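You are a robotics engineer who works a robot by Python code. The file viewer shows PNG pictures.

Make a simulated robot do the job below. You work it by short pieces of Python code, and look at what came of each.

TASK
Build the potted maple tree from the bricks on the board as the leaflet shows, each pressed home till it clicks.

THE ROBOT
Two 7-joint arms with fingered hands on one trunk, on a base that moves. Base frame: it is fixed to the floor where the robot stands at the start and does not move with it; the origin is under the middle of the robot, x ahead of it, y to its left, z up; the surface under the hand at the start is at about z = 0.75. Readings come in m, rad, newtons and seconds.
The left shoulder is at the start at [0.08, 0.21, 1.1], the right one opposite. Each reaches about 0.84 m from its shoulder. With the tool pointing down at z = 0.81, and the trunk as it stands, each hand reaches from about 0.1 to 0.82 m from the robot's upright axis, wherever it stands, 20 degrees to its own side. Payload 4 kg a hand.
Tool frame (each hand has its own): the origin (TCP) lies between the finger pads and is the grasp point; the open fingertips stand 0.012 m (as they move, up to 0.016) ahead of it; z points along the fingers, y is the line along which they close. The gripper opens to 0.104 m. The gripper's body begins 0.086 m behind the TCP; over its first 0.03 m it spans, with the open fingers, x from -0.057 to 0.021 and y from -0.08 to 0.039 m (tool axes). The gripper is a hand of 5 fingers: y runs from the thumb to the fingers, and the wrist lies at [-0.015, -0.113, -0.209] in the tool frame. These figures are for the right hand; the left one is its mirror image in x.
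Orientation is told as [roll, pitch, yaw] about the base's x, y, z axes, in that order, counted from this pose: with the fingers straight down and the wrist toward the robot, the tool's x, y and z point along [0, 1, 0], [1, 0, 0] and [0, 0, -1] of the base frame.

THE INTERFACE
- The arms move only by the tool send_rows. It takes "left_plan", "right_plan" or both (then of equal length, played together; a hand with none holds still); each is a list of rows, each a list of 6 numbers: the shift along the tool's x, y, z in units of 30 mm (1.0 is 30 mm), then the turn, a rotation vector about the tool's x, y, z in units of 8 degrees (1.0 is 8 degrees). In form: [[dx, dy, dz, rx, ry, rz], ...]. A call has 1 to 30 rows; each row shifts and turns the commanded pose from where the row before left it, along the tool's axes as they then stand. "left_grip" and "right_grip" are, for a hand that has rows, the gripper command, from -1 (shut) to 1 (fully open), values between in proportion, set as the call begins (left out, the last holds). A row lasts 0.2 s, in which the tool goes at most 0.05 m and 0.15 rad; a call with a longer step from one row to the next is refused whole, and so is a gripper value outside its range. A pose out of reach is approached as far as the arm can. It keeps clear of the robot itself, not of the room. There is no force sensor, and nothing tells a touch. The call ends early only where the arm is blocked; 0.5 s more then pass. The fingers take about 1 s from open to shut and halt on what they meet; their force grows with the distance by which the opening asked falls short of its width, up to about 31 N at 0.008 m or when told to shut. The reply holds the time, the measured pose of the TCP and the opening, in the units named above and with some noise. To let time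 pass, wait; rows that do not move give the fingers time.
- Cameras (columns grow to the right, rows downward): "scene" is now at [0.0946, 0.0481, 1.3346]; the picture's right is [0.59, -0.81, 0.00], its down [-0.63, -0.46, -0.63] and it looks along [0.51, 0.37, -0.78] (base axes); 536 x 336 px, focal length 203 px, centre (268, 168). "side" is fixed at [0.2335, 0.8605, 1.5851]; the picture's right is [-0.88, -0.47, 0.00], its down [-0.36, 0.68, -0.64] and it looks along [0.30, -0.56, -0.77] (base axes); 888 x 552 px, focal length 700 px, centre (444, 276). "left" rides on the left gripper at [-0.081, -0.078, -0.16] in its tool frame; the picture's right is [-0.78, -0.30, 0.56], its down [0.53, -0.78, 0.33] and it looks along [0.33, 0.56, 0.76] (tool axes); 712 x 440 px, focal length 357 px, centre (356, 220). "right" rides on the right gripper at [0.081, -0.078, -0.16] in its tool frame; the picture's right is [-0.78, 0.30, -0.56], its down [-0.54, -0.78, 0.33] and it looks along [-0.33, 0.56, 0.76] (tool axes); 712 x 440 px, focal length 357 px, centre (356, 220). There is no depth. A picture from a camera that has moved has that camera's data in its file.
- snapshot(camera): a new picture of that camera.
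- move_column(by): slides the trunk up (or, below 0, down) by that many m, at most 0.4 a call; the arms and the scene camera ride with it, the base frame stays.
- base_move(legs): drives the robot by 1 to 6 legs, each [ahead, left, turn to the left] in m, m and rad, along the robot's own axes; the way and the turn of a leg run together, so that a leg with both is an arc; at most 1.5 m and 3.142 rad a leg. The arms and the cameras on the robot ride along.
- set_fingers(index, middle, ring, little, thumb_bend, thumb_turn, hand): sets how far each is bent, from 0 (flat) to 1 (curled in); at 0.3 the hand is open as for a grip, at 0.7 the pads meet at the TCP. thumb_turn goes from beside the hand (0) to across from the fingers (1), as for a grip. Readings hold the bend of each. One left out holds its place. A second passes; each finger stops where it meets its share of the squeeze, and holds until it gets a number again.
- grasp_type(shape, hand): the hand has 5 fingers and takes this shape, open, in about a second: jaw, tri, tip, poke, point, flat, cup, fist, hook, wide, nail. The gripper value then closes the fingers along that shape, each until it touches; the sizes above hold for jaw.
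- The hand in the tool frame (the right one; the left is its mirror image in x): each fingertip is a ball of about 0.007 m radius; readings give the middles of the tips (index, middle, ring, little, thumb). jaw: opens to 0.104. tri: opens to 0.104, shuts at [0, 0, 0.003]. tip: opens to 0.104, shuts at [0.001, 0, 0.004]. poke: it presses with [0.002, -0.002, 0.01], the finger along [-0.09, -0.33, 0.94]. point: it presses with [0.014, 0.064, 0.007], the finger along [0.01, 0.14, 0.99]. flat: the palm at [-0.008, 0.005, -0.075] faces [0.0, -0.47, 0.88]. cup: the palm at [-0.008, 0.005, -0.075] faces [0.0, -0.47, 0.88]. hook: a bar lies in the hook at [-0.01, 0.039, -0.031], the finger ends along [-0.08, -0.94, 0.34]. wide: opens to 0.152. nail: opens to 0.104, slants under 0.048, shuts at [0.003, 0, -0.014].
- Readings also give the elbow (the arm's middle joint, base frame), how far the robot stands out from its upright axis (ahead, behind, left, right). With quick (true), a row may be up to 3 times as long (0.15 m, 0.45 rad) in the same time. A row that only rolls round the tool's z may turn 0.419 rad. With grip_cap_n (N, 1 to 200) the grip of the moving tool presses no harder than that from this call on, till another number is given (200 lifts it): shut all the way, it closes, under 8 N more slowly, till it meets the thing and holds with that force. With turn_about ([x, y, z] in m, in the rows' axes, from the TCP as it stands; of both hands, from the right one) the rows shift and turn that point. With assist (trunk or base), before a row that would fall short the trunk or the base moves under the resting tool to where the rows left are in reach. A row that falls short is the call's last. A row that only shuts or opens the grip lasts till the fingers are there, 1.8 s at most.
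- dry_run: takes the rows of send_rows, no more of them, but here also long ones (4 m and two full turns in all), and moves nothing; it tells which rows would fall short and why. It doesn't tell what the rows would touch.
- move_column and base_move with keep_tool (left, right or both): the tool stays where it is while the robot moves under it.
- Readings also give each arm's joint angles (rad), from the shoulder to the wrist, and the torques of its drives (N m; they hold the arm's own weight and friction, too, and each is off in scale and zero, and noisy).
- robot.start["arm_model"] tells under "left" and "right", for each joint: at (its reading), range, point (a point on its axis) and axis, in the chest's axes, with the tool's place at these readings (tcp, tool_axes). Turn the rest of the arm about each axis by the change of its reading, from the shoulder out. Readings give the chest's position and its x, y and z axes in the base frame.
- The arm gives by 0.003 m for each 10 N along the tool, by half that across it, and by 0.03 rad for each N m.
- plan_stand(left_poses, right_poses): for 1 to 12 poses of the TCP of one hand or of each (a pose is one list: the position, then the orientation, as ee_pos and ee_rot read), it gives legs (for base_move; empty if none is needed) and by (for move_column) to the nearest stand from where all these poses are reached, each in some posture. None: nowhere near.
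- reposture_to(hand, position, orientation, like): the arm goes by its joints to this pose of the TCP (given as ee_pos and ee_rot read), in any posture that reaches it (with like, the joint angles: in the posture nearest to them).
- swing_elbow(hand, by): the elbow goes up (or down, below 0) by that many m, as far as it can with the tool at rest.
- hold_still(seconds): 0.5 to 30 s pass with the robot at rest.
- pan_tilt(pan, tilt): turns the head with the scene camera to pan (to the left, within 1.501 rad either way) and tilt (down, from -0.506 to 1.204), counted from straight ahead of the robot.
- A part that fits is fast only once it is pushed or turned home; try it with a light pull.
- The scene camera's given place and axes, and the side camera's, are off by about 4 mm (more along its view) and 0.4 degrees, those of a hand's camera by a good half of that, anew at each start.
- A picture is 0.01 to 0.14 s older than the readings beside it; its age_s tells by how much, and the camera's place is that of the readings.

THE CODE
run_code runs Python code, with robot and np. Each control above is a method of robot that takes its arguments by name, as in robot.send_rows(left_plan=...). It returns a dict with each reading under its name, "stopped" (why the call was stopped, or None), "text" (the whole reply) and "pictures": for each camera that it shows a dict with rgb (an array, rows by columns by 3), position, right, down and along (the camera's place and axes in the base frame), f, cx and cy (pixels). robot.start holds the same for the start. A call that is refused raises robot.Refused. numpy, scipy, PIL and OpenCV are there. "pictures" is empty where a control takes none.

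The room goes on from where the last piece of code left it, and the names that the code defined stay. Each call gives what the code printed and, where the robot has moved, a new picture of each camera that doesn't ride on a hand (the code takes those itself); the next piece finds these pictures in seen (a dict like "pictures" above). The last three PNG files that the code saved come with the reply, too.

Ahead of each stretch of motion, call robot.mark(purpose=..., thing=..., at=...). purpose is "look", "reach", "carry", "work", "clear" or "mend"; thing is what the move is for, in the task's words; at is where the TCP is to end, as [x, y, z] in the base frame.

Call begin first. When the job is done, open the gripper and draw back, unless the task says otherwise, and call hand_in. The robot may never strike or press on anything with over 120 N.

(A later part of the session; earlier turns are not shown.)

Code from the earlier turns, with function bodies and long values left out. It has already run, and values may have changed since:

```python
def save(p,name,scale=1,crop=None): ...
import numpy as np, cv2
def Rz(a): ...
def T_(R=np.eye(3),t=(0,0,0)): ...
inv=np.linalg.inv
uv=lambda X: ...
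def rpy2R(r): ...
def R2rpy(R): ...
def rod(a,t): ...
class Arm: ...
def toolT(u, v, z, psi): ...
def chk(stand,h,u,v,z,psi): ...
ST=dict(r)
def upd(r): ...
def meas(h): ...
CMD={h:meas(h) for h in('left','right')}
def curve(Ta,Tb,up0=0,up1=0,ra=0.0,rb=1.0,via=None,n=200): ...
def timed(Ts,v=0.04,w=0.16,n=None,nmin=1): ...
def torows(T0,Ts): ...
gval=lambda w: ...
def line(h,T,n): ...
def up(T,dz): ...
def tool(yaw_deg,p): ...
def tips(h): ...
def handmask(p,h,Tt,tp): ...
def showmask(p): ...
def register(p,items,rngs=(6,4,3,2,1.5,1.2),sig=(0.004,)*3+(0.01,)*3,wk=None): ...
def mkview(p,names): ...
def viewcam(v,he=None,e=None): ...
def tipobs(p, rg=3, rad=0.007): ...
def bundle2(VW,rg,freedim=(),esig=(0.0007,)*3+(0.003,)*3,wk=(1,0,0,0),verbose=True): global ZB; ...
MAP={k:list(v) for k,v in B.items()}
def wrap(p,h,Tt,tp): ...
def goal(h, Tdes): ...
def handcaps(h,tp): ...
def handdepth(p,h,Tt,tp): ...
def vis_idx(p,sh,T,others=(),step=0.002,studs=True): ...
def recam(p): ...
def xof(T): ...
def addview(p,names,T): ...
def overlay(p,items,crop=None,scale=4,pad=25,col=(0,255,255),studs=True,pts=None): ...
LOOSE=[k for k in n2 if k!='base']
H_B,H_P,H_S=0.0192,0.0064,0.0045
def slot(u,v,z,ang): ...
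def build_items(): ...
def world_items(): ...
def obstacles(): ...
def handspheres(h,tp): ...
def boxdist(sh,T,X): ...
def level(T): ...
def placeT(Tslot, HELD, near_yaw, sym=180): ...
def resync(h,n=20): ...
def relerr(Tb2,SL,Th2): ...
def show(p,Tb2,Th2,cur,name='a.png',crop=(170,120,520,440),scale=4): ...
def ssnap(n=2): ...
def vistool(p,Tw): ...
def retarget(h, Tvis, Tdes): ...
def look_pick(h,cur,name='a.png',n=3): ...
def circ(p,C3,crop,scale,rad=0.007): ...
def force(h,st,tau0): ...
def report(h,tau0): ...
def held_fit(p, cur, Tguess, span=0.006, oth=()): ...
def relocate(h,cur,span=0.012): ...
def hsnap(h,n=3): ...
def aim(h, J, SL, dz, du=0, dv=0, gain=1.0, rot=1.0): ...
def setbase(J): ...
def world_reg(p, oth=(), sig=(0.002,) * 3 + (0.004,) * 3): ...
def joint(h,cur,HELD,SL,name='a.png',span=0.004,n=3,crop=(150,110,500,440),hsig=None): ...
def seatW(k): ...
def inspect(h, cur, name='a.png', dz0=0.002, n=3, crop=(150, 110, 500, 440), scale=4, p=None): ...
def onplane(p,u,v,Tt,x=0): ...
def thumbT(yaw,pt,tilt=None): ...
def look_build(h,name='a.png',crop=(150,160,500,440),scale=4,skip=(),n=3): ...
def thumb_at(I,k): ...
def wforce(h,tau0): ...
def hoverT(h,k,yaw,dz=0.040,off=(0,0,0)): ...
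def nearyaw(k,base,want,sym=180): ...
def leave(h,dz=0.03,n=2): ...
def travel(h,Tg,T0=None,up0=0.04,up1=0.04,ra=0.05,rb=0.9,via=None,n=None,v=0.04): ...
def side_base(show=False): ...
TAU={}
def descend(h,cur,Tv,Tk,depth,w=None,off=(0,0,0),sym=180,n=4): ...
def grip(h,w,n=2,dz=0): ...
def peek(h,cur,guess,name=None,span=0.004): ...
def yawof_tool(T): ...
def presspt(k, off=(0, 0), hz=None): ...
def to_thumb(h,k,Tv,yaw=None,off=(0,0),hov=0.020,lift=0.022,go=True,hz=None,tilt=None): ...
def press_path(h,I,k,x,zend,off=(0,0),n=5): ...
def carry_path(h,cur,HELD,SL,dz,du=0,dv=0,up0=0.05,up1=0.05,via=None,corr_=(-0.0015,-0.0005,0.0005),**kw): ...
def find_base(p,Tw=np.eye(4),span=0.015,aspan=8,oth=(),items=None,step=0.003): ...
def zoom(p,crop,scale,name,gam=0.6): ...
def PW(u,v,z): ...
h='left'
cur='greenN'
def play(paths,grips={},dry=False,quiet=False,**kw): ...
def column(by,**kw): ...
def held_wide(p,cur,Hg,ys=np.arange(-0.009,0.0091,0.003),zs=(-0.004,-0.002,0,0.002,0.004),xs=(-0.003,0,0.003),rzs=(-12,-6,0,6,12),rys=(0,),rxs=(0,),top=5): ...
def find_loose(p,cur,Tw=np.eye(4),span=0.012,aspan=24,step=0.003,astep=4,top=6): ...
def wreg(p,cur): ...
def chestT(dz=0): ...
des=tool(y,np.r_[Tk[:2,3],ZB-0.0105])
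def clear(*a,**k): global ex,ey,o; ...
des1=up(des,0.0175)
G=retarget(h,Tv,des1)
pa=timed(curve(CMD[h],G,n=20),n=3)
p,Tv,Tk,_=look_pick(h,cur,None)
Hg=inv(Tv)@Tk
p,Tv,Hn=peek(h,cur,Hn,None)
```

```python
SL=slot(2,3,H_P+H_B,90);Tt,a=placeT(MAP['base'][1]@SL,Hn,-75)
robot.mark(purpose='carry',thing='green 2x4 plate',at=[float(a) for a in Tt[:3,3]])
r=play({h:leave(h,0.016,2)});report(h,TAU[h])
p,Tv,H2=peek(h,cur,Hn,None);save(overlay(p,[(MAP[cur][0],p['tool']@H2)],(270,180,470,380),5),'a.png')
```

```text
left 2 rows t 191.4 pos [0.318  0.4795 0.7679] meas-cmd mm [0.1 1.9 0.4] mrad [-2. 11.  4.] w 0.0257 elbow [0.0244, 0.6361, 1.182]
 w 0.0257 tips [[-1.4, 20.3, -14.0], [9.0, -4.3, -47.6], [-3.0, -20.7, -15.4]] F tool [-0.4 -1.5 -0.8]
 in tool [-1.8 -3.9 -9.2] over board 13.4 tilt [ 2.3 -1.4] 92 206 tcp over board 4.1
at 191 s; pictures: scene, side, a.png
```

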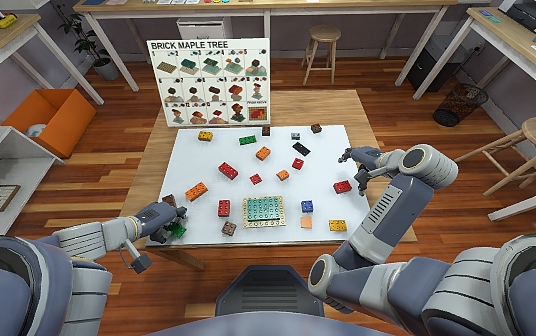

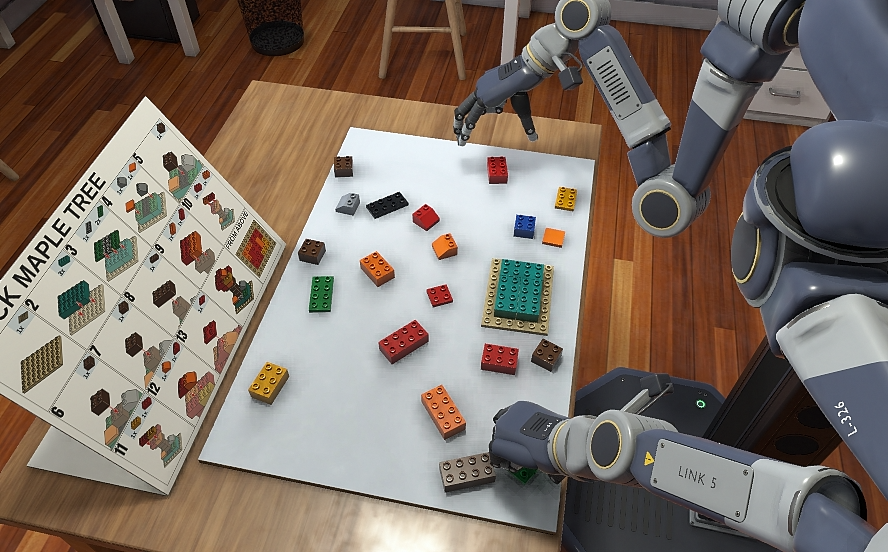

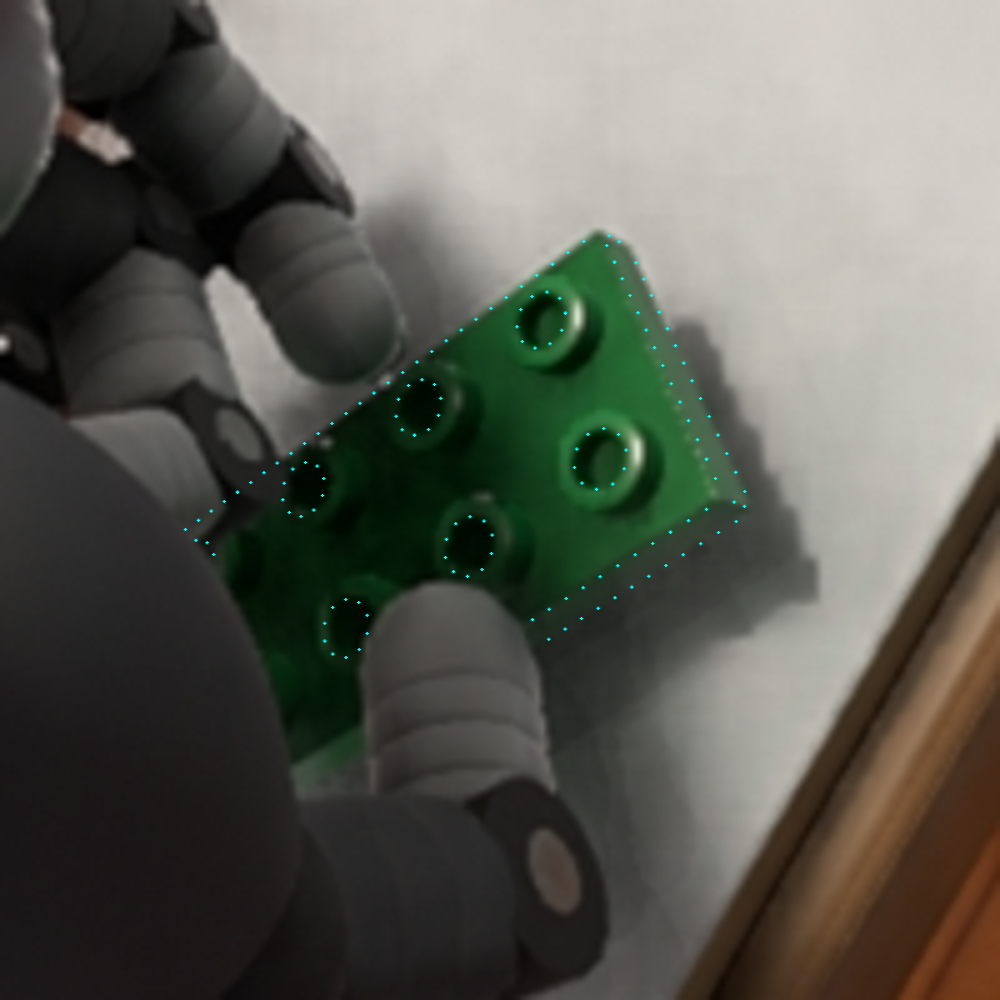

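```python
p=hsnap(h,4);zoom(p,(280,200,450,360),7,'a.png',0.5)
H3=held_wide(p,cur,Hn,ys=(-.004,-.002,0,.002),zs=(-.002,0,.002,.004,.006),xs=(-.002,0,.002),rzs=(-4,0,4),rys=(-8,0,8),rxs=(-12,0,12),top=8)
save(overlay(p,[(MAP[cur][0],p['tool']@H3)],(280,200,450,360),6),'b.png')
s=ssnap(3);zoom(s,(480,430,570,510),10,'c.png',0.6);print(np.round(p['tips'][[0,4]]*1000,1))
```

```text
wide: in tool [-1.1 -2.  -6.1] rot vs guess (tool axes) [ 0.1 -4.7 -0.2] 115 212
[[ -1.4  20.3 -14. ]
 [ -3.  -20.7 -15.4]]
at 191 s; pictures: a.png, b.png, c.png
```

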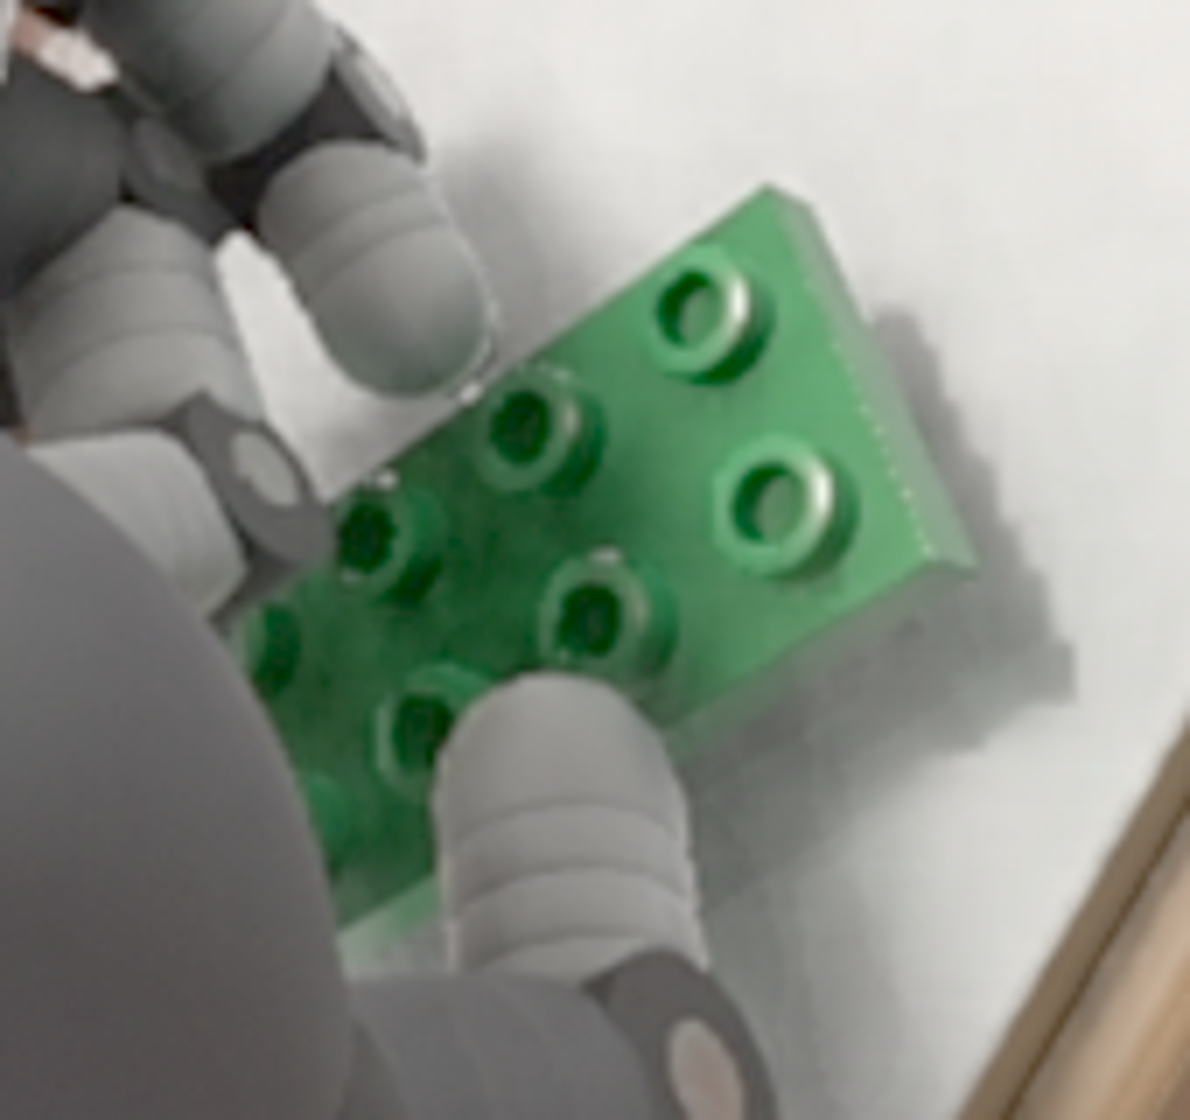

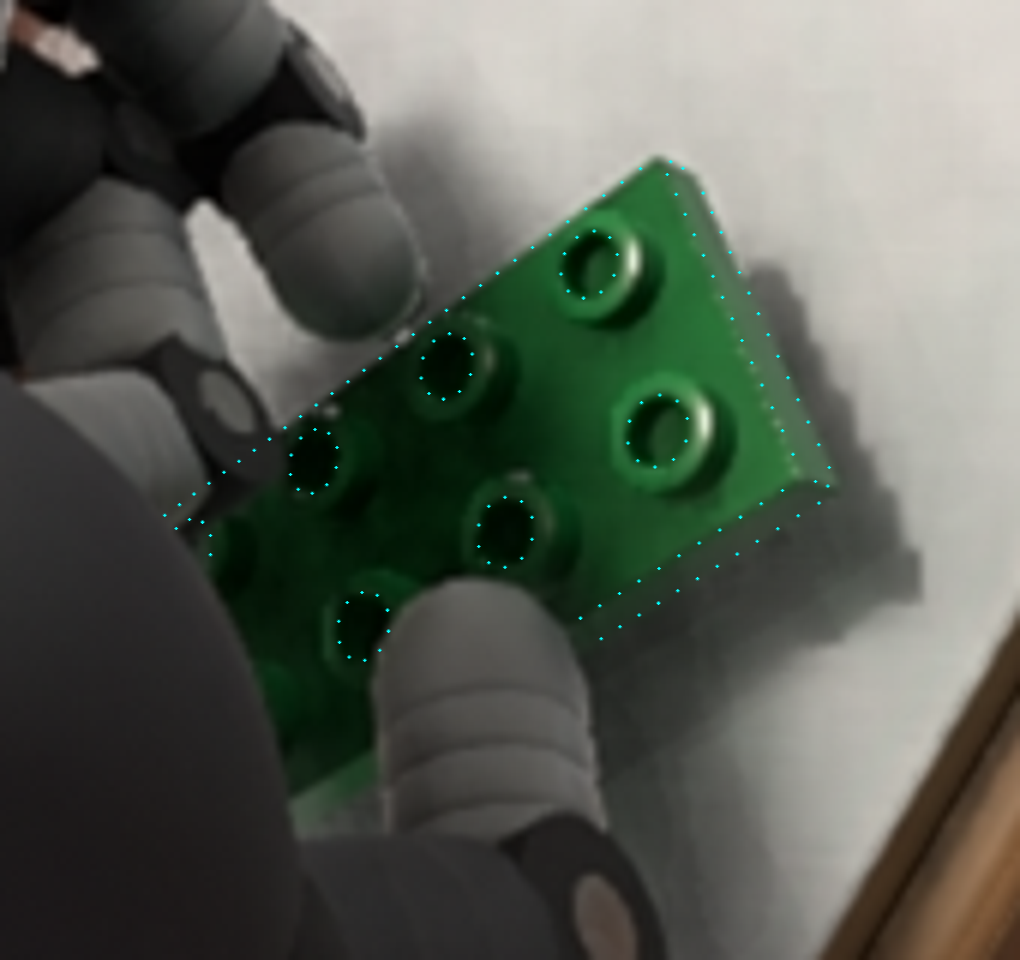

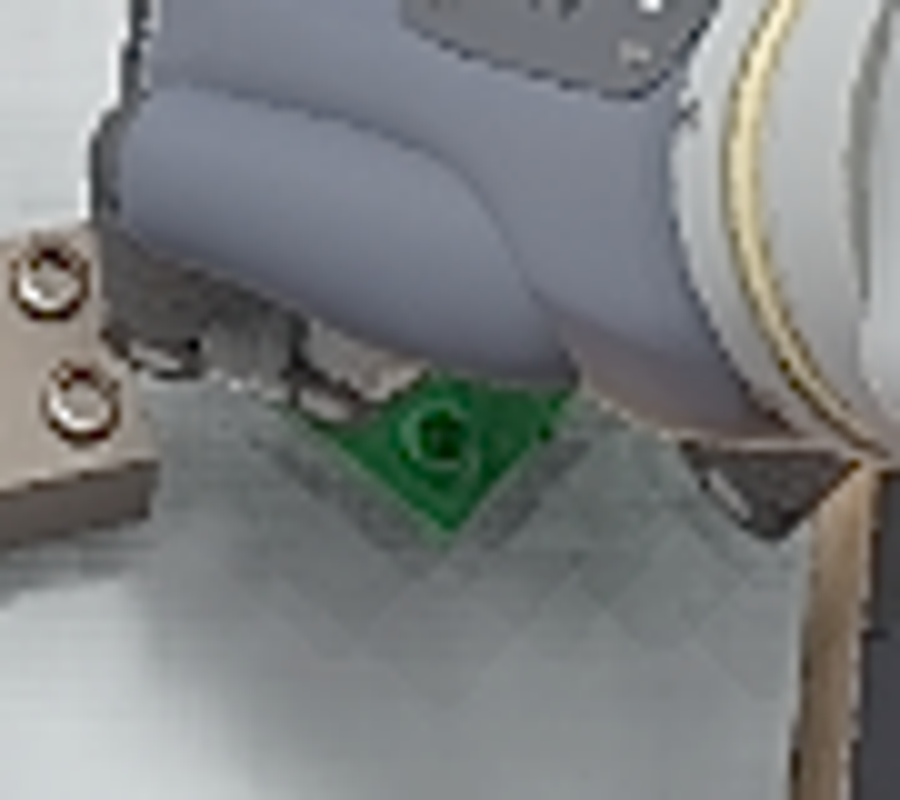

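```python
LOOSE.remove(cur);HELD=H3.copy()
T1=tool(-30,CMD[h][:3,3]+MAP['base'][1][:3,:3]@np.array([0.05,0.0,0.012]))
pa=timed(curve(CMD[h],T1,n=20),n=3);print(clear(h,pa,held=(MAP[cur][0],HELD),tp=tips(h)))
r=play({h:pa});report(h,TAU[h])
p=hsnap(h,4)
H4=held_wide(p,cur,HELD,ys=(-.002,0,.002),zs=(-.002,0,.002,.004),xs=(-.002,0,.002),rzs=(-4,0,4),rys=(-8,0,8),rxs=(-8,0,8),top=8)
save(overlay(p,[(MAP[cur][0],p['tool']@H4)],(280,200,450,360),6),'b.png')
```

```text
[(17.7, 'brown24', 0.0), (39.0, 'red23N', 2.0), (40.5, 'or24', 1.0), (53.0, 'brownN', 2.0)]
left 3 rows t 192.4 pos [0.3347 0.4322 0.7804] meas-cmd mm [0.9 2.  0.9] mrad [-3.  6.  3.] w 0.0252 elbow [0.0916, 0.6565, 1.1992]
 w 0.0252 tips [[-1.4, 20.3, -14.0], [9.0, -4.3, -47.6], [-2.1, -19.6, -15.3]] F tool [ 0.  -1.2 -2.4]
  wide: in tool [-0.2 -2.2 -5.8] rot vs guess (tool axes) [ 0.9  1.6 -0. ] 130 205
at 192 s; pictures: scene, side, b.png
```

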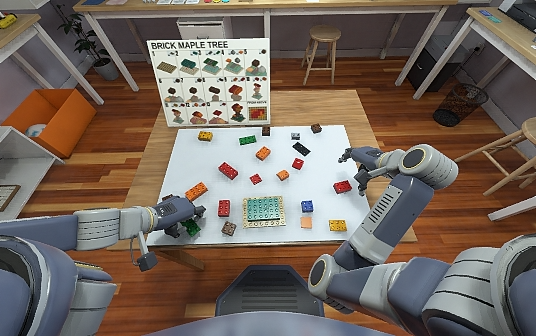

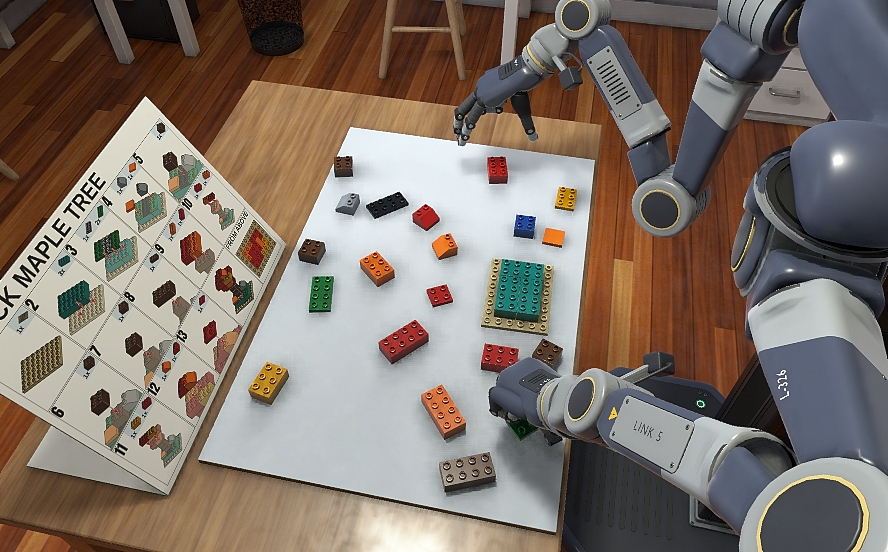

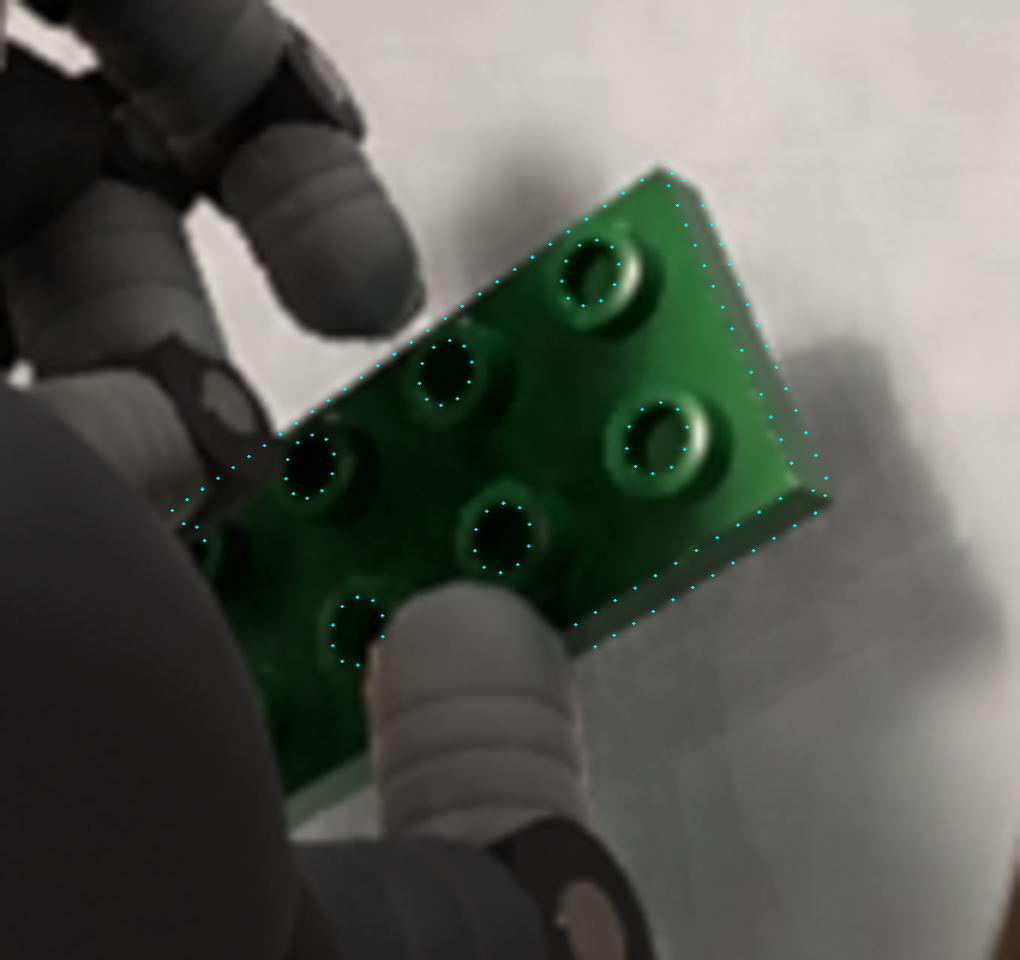

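```python
HELD=H4.copy();SL=slot(2,3,H_P+H_B,90);Tt,a=placeT(MAP['base'][1]@SL,HELD,-75);SL=SL@T_(Rz(np.radians(a)))
G=MAP['base'][1]@T_(t=(0,0,0.013))@SL@inv(HELD);G[:3,3]-=np.array([-0.001,0,0.0005])
pa=travel(h,G,up0=0.03,up1=0.02,ra=0.0,rb=0.9,v=0.04)
c=clear(h,pa,held=(MAP[cur][0],HELD),tp=tips(h));print(len(pa),c,np.degrees(R2rpy(G[:3,:3])))
d=play({h:pa},dry=True)
if c[0][0]>4 and 'every row' in d['text']:
    r=play({h:pa});report(h,TAU[h]);TAU[h]=ST[h+'_joint torques']
    J=joint(h,cur,HELD,SL,'a.png',crop=(212,130,562,440))
```

```text
10 [(8.2, 'tealB2', 9.0), (8.2, 'tealC', 9.0), (22.7, 'red23N', 3.25), (22.8, 'tealA2', 9.0)] [  2.6461  -1.1648 -71.9284]
10 rows every row is in reach
left fingertips at the last pose, as now bent (base frame): [[0.432, 0.255, 0.808], [0.433, 0.281, 0.841], [0.447, 0.289, 0.851], [0.457, 0.294, 0.857], [0.419, 0.293, 0.809]]
left 10 rows t 196.0 pos [0.4288 0.2735 0.7939] meas-cmd mm [ 1.7  0.3 -1.2] mrad [-3.  9.  4.] w 0.0258 elbow [0.2554, 0.6374, 1.0885]
 w 0.0258 tips [[-1.4, 20.3, -14.0], [9.0, -4.3, -47.6], [-2.7, -21.5, -15.0]] F tool [-0.7  0.1  3.1]
  world [-0.89  0.   -0.02 -0.07  0.14 -0.4 ] 661 962 0.3 sd [0.08 0.07 0.25 1.15 1.38 0.37]
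  build [-0.06  0.05  0.35 -0.17  0.    0.12] 510 955 0.31 sd [0.17 0.09 0.24 2.51 2.47 1.47]
  held [  0.75  -0.62   0.24 -15.15 -28.7   -1.3 ] 135 212 0.33 sd [ 0.46  0.57  0.89 16.88 15.9   9.15]
  in tool [-1.  -2.9 -6.1] [-0.87 -1.64 -0.07]
held vs seat (u,v,z mm; deg): [-0.6   1.06 12.02] [-2.2   0.98  0.14]
at 196 s; pictures: scene, side, a.png
```

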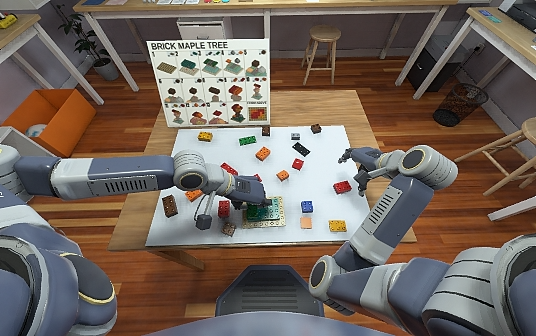

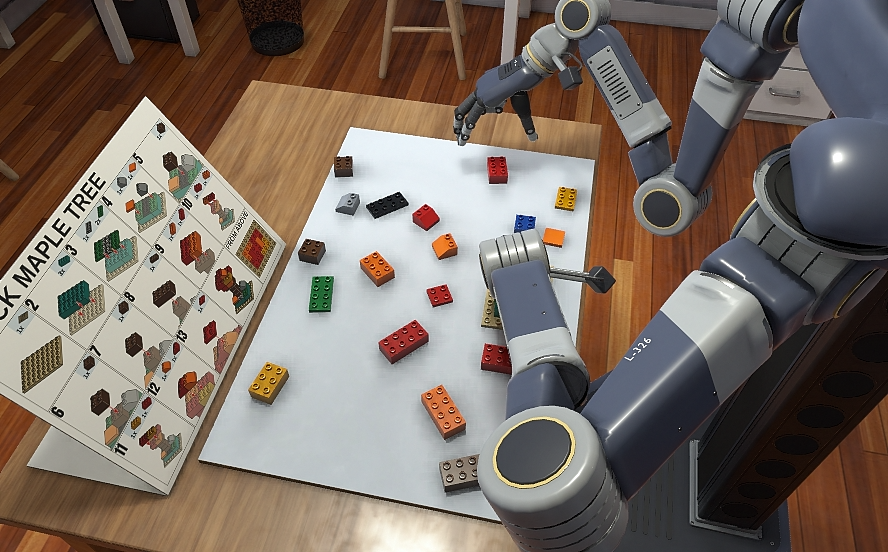

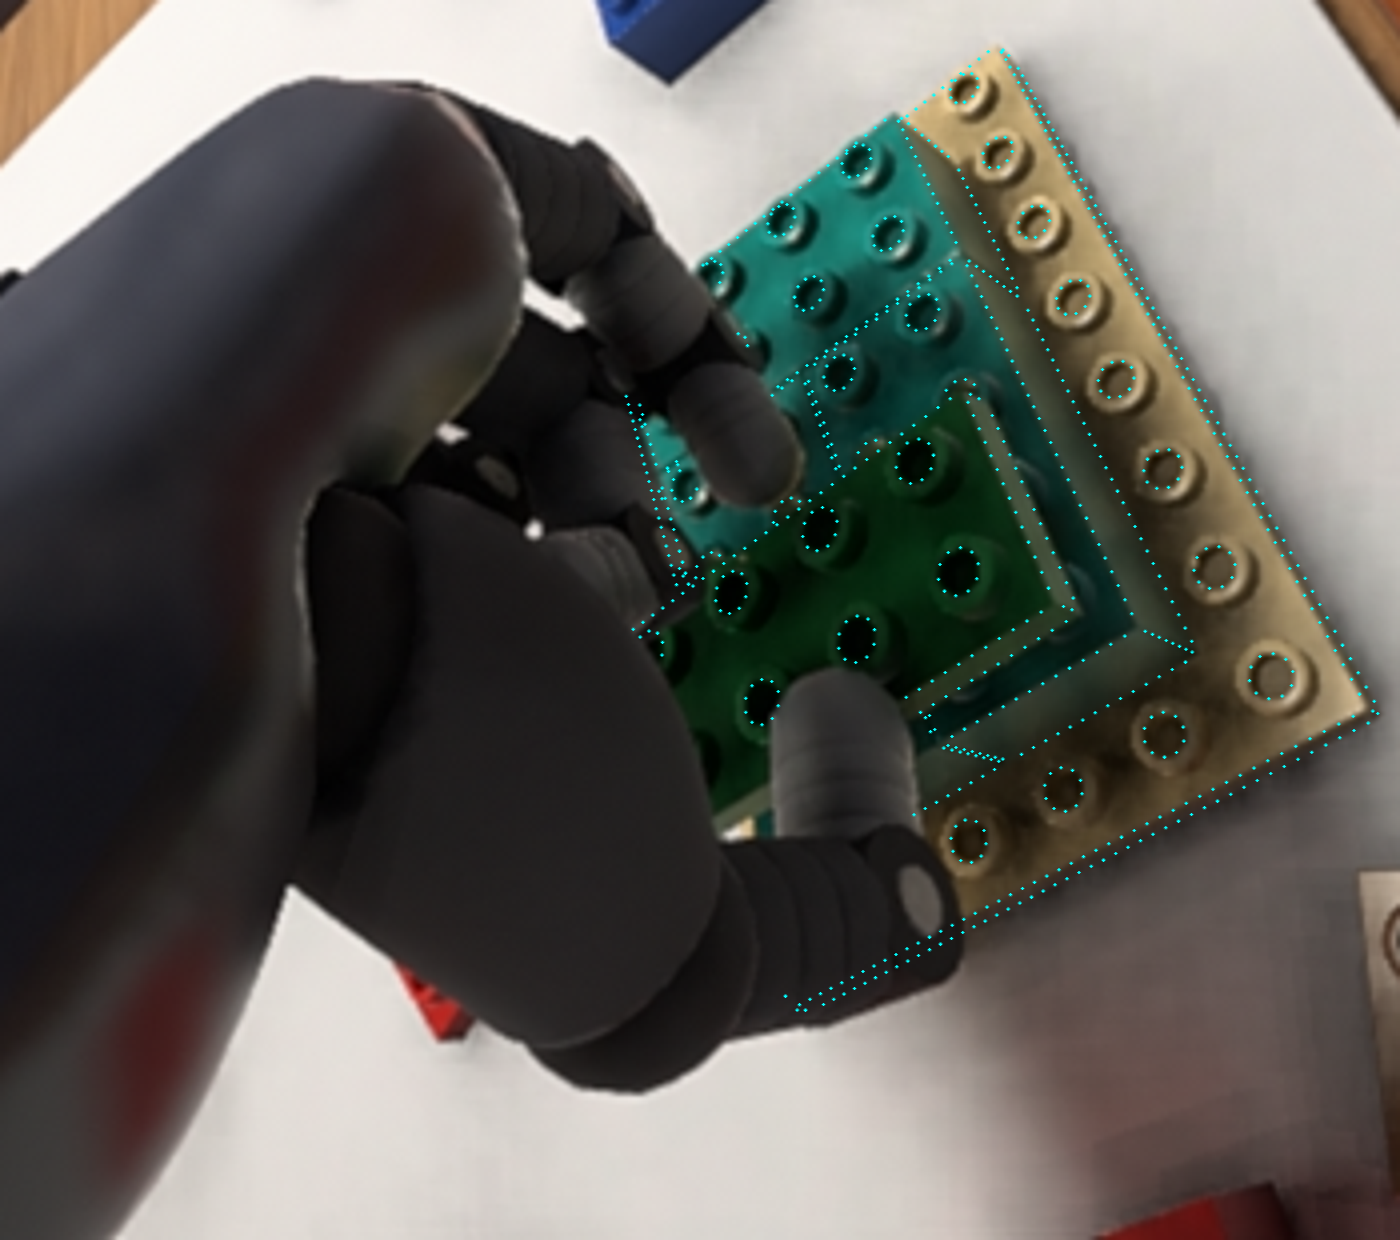

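```python
HELD=J['H'].copy();setbase(J)
r=play({h:[aim(h,J,SL,0.009,rot=0.6),aim(h,J,SL,0.007,rot=0.6)]});TAU[h]=ST[h+'_joint torques']
J=joint(h,cur,HELD,SL,None)
if np.abs(J['x'][:2]).max()<0.002 and J['x'][2]>0.005:
    pa=[aim(h,J,SL,min(0.006,J['x'][2]),rot=0.5),aim(h,J,SL,0.004,rot=0.5),aim(h,J,SL,0.0015,rot=0.5)]
    r=play({h:pa});report(h,TAU[h]);print(wforce(h,TAU[h]))
    J=joint(h,cur,J['H'],SL,'a.png',crop=(212,130,562,440))
```

```text
left 2 rows t 196.8 pos [0.4287 0.2712 0.79  ] meas-cmd mm [ 2.3 -1.1 -0.1] mrad [-2.  7.  3.] w 0.0259 elbow [0.2553, 0.6394, 1.0805]
  world [-0.4  -0.24 -1.64  0.5   0.4   0.64] 675 948 0.3 sd [0.08 0.07 0.22 0.94 1.34 0.37]
  build [-0.15 -0.02  0.35 -0.96  0.13  0.19] 487 948 0.31 sd [0.17 0.09 0.25 2.5  2.49 1.46]
  held [ -0.29  -0.34   0.14   8.4  -10.08  -0.56] 121 206 0.32 sd [ 0.48  0.55  0.86 17.84 17.31  9.32]
  in tool [-0.8 -3.2 -8.2] [ 0.48 -0.58 -0.03]
held vs seat (u,v,z mm; deg): [-0.5   1.05  9.26] [-1.36 -0.14  0.05]
left 3 rows t 197.7 pos [0.4277 0.2713 0.7857] meas-cmd mm [ 2.  -0.2  3.3] mrad [-5. 10.  4.] w 0.0263 elbow [0.2555, 0.6376, 1.078]
 w 0.0263 tips [[-1.4, 20.3, -14.0], [9.0, -4.3, -47.6], [-2.1, -20.4, -16.3]] F tool [  0.5  -4.3 -11.1]
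[-4.6707 -0.2606 10.9749]
  world [-0.25 -1.4  -0.71  0.28  0.46  0.11] 636 933 0.28 sd [0.09 0.07 0.21 0.87 1.28 0.38]
  build [-0.18 -0.05  0.39 -0.61  0.12  0.33] 468 886 0.29 sd [0.17 0.09 0.24 2.56 2.44 1.45]
  held [-0.04  0.15 -0.21 33.41 -8.35 -1.74] 107 206 0.3 sd [ 0.52  0.61  0.93 18.7  20.08 10.28]
  in tool [ -0.8  -2.9 -10. ] [ 1.91 -0.48 -0.1 ]
held vs seat (u,v,z mm; deg): [ 0.99 -0.38  6.21] [-1.33 -2.2  -0.02]
at 198 s; pictures: scene, side, a.png
```

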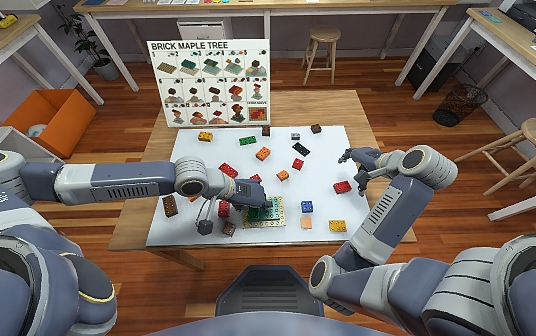

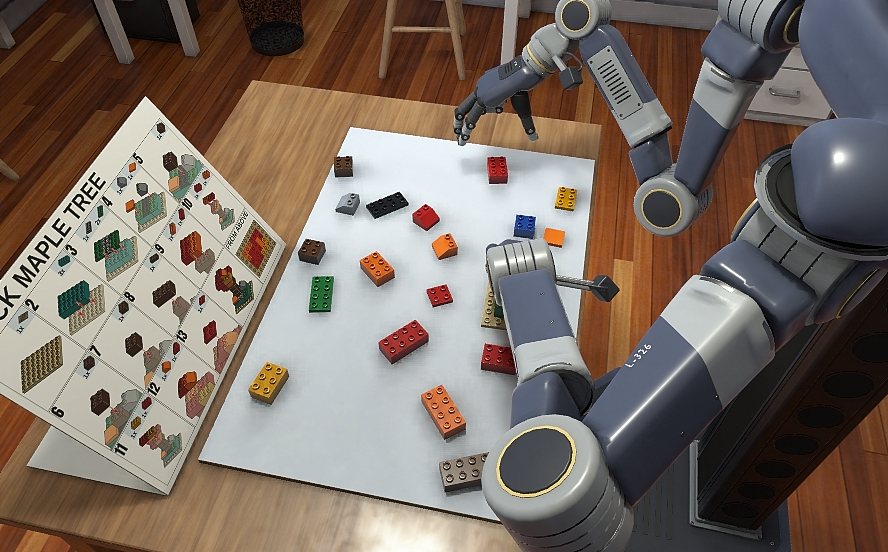

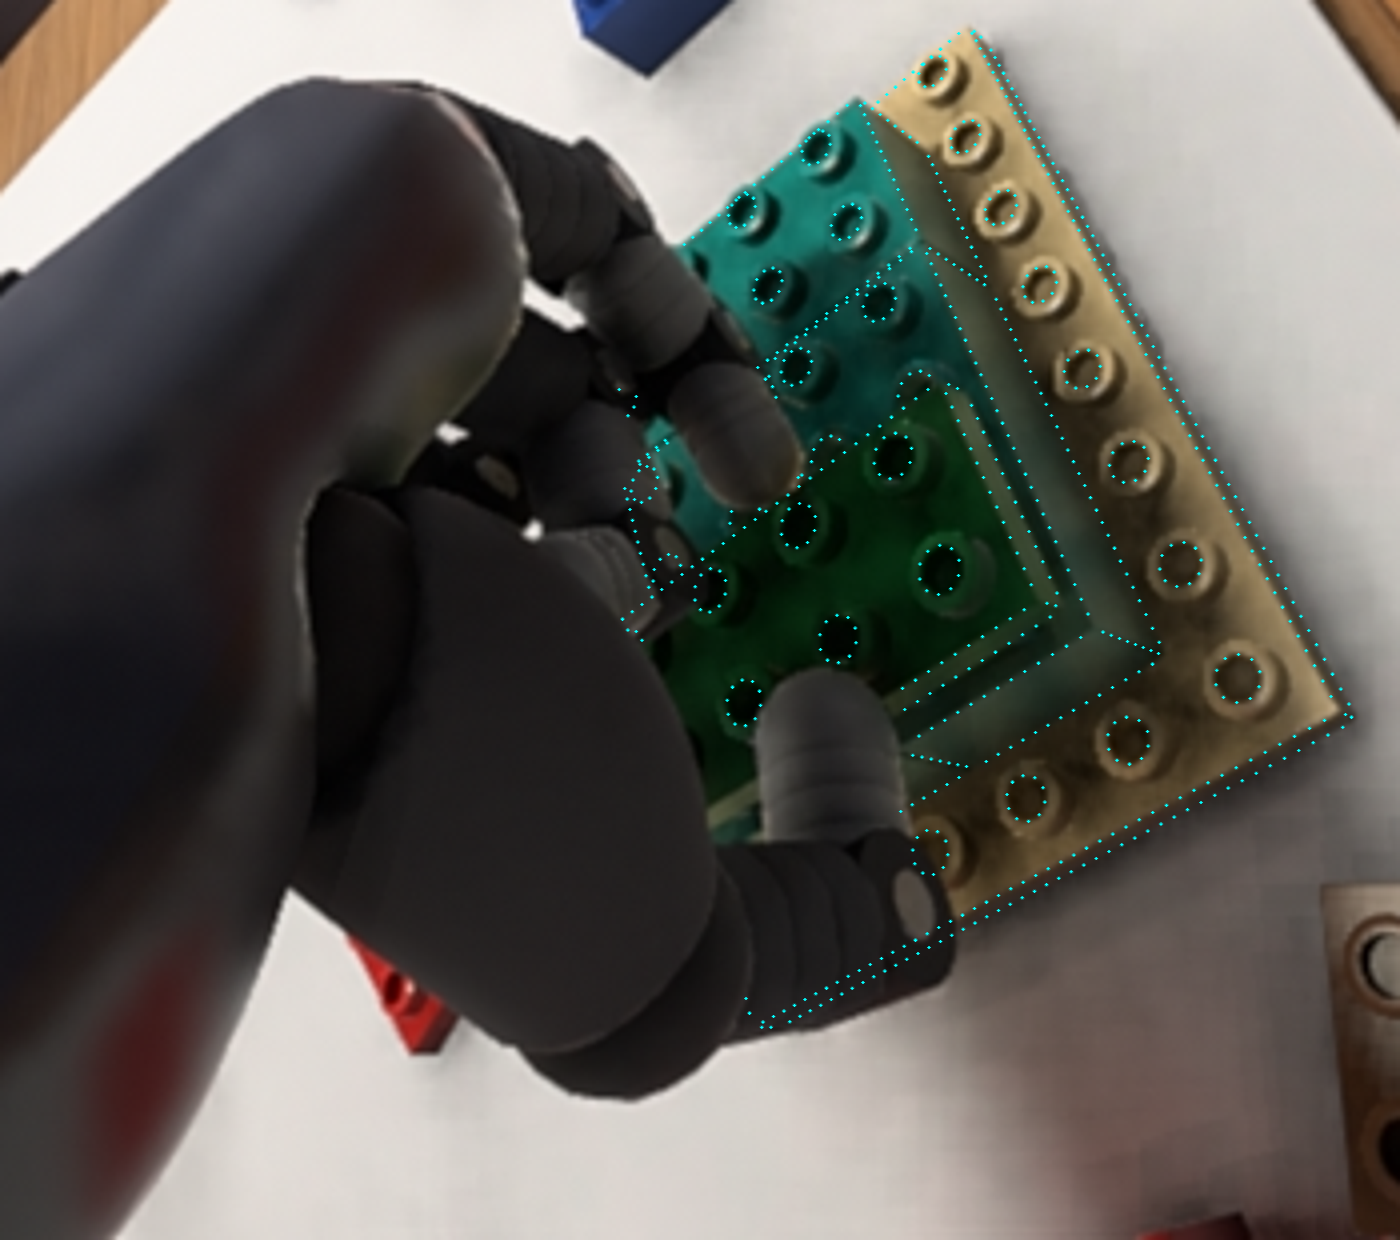

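```python
H5=J['H'].copy()
r=play({h:leave(h,0.0025,1)});report(h,TAU[h]);print(wforce(h,TAU[h]))
J=joint(h,cur,H5,SL,None,n=5);zoom(J['p'],(350,200,510,350),8,'a.png',0.5)
```

```text
left 1 rows t 198.3 pos [0.4273 0.2712 0.786 ] meas-cmd mm [ 1.6 -0.3  1.1] mrad [-3. 11.  5.] w 0.0262 elbow [0.2555, 0.6376, 1.078]
 w 0.0262 tips [[-1.4, 20.3, -14.0], [9.0, -4.3, -47.6], [-2.1, -20.4, -16.3]] F tool [ 1.5 -0.8 -4.4]
[-0.9657  1.1842  4.5085]
  world [ 0.84 -0.82 -1.66 -0.4  -0.14  0.53] 640 932 0.29 sd [0.09 0.08 0.22 0.9  1.3  0.4 ]
  build [-0.06 -0.07  0.33 -0.73  0.16  0.45] 470 864 0.3 sd [0.17 0.1  0.25 2.57 2.47 1.48]
  held [ 0.02 -0.03 -0.15 18.85 -4.   -2.02] 114 205 0.31 sd [ 0.52  0.57  0.92 18.54 19.06  9.85]
  in tool [-0.8 -2.9 -9.8] [ 1.08 -0.23 -0.12]
held vs seat (u,v,z mm; deg): [ 1.02 -0.81  6.37] [-1.58 -3.16 -0.16]
at 198 s; pictures: scene, side, a.png
```

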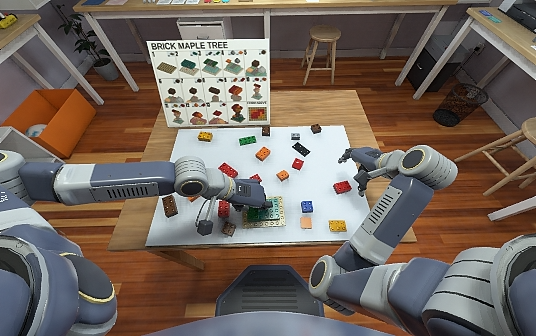

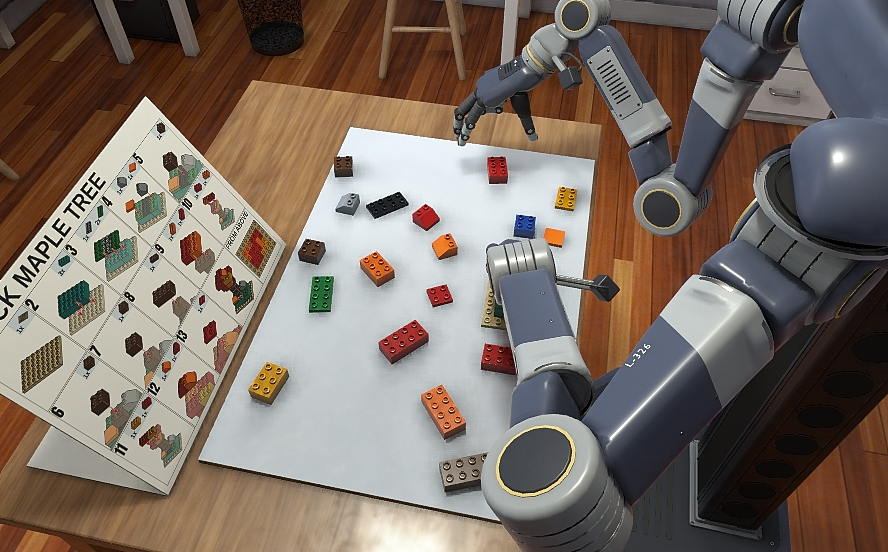

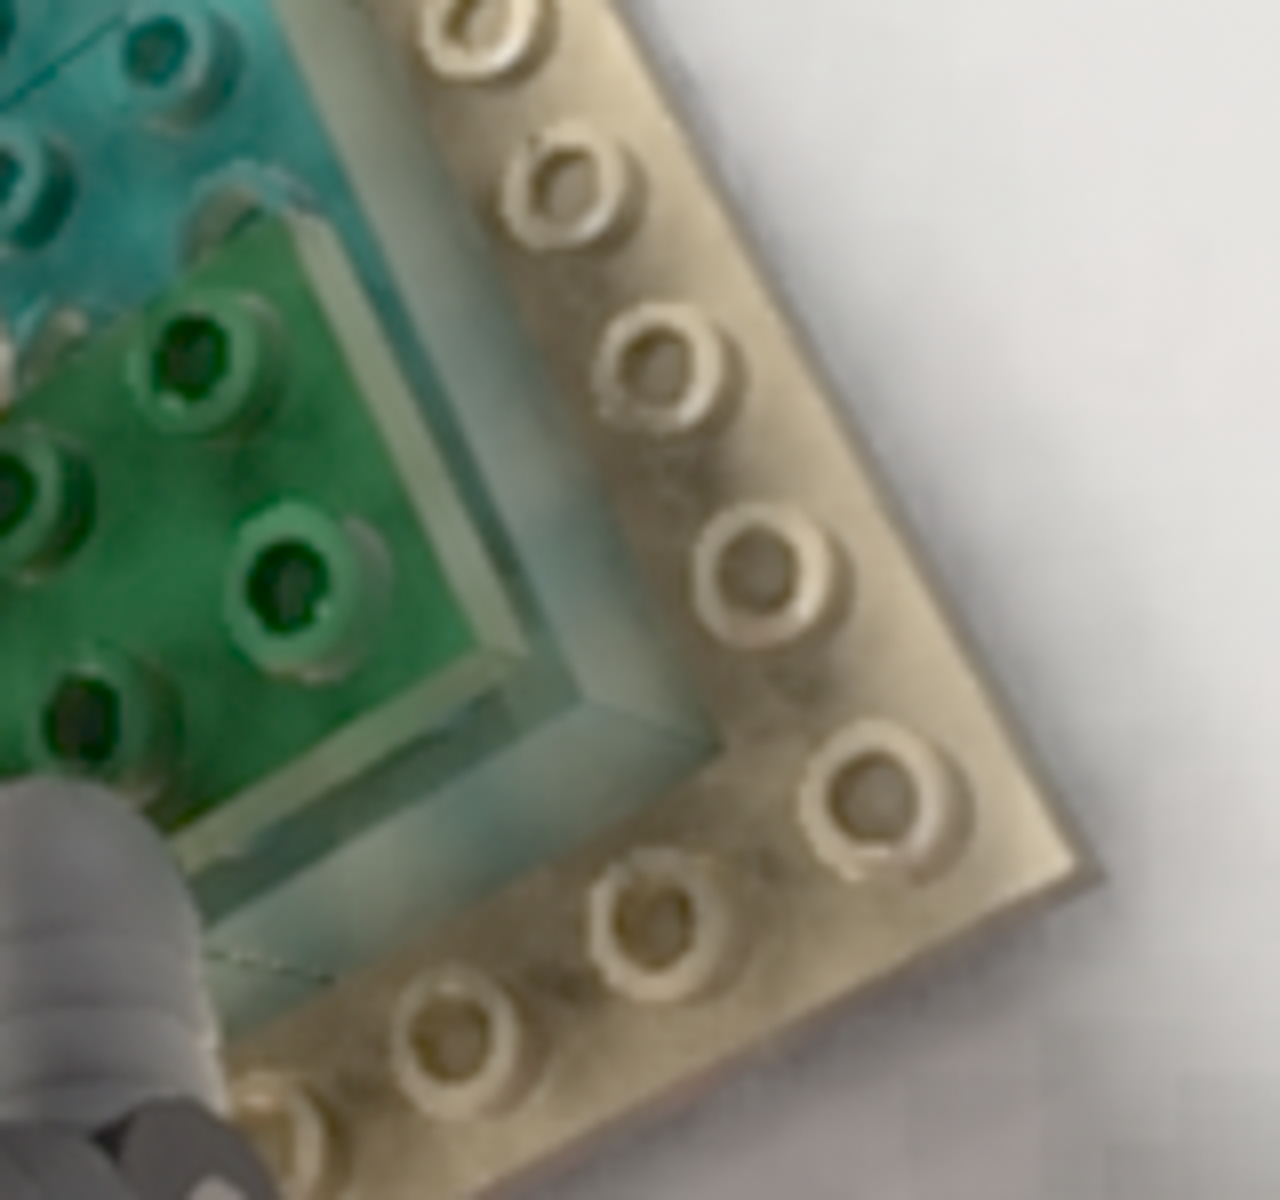

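```python
Rb=J['Tb'][:3,:3];sh_=Rb@np.array([-0.0017,0.0004,0]);T1=CMD[h].copy();T1[:3,3]+=sh_
r=play({h:[up(CMD[h],0.003),up(T1,0.003),up(T1,0.001),up(T1,-0.001)]});report(h,TAU[h]);print(wforce(h,TAU[h]))
J=joint(h,cur,J['H'],SL,None,n=5);zoom(J['p'],(350,200,510,350),8,'a.png',0.5)
```

```text
left 4 rows t 199.6 pos [0.428  0.2752 0.7836] meas-cmd mm [ 2.5  1.9 -0.3] mrad [-3. 11.  5.] w 0.0261 elbow [0.2491, 0.641, 1.0806]
 w 0.0261 tips [[-1.4, 20.3, -14.0], [9.0, -4.3, -47.6], [-1.9, -22.0, -15.0]] F tool [ 0.4 -1.7 -2. ]
[-1.7454  0.313   1.9934]
  world [-0.37 -0.76 -1.12  0.08 -0.06  1.52] 665 948 0.3 sd [0.08 0.06 0.21 0.93 1.26 0.38]
  build [-0.12 -0.04  0.29 -0.58 -0.3   0.41] 444 799 0.3 sd [0.19 0.1  0.26 2.61 2.54 1.51]
  held [ 0.12 -0.45  0.75 18.65 -8.82  8.28] 38 202 0.36 sd [ 0.75  0.83  1.4  28.13 34.78 19.61]
  in tool [ -0.9  -3.3 -14.6] [ 1.07 -0.51  0.47]
held vs seat (u,v,z mm; deg): [-3.57 -1.52  8.9 ] [-2.16 -4.21  0.34]
at 200 s; pictures: scene, side, a.png
```

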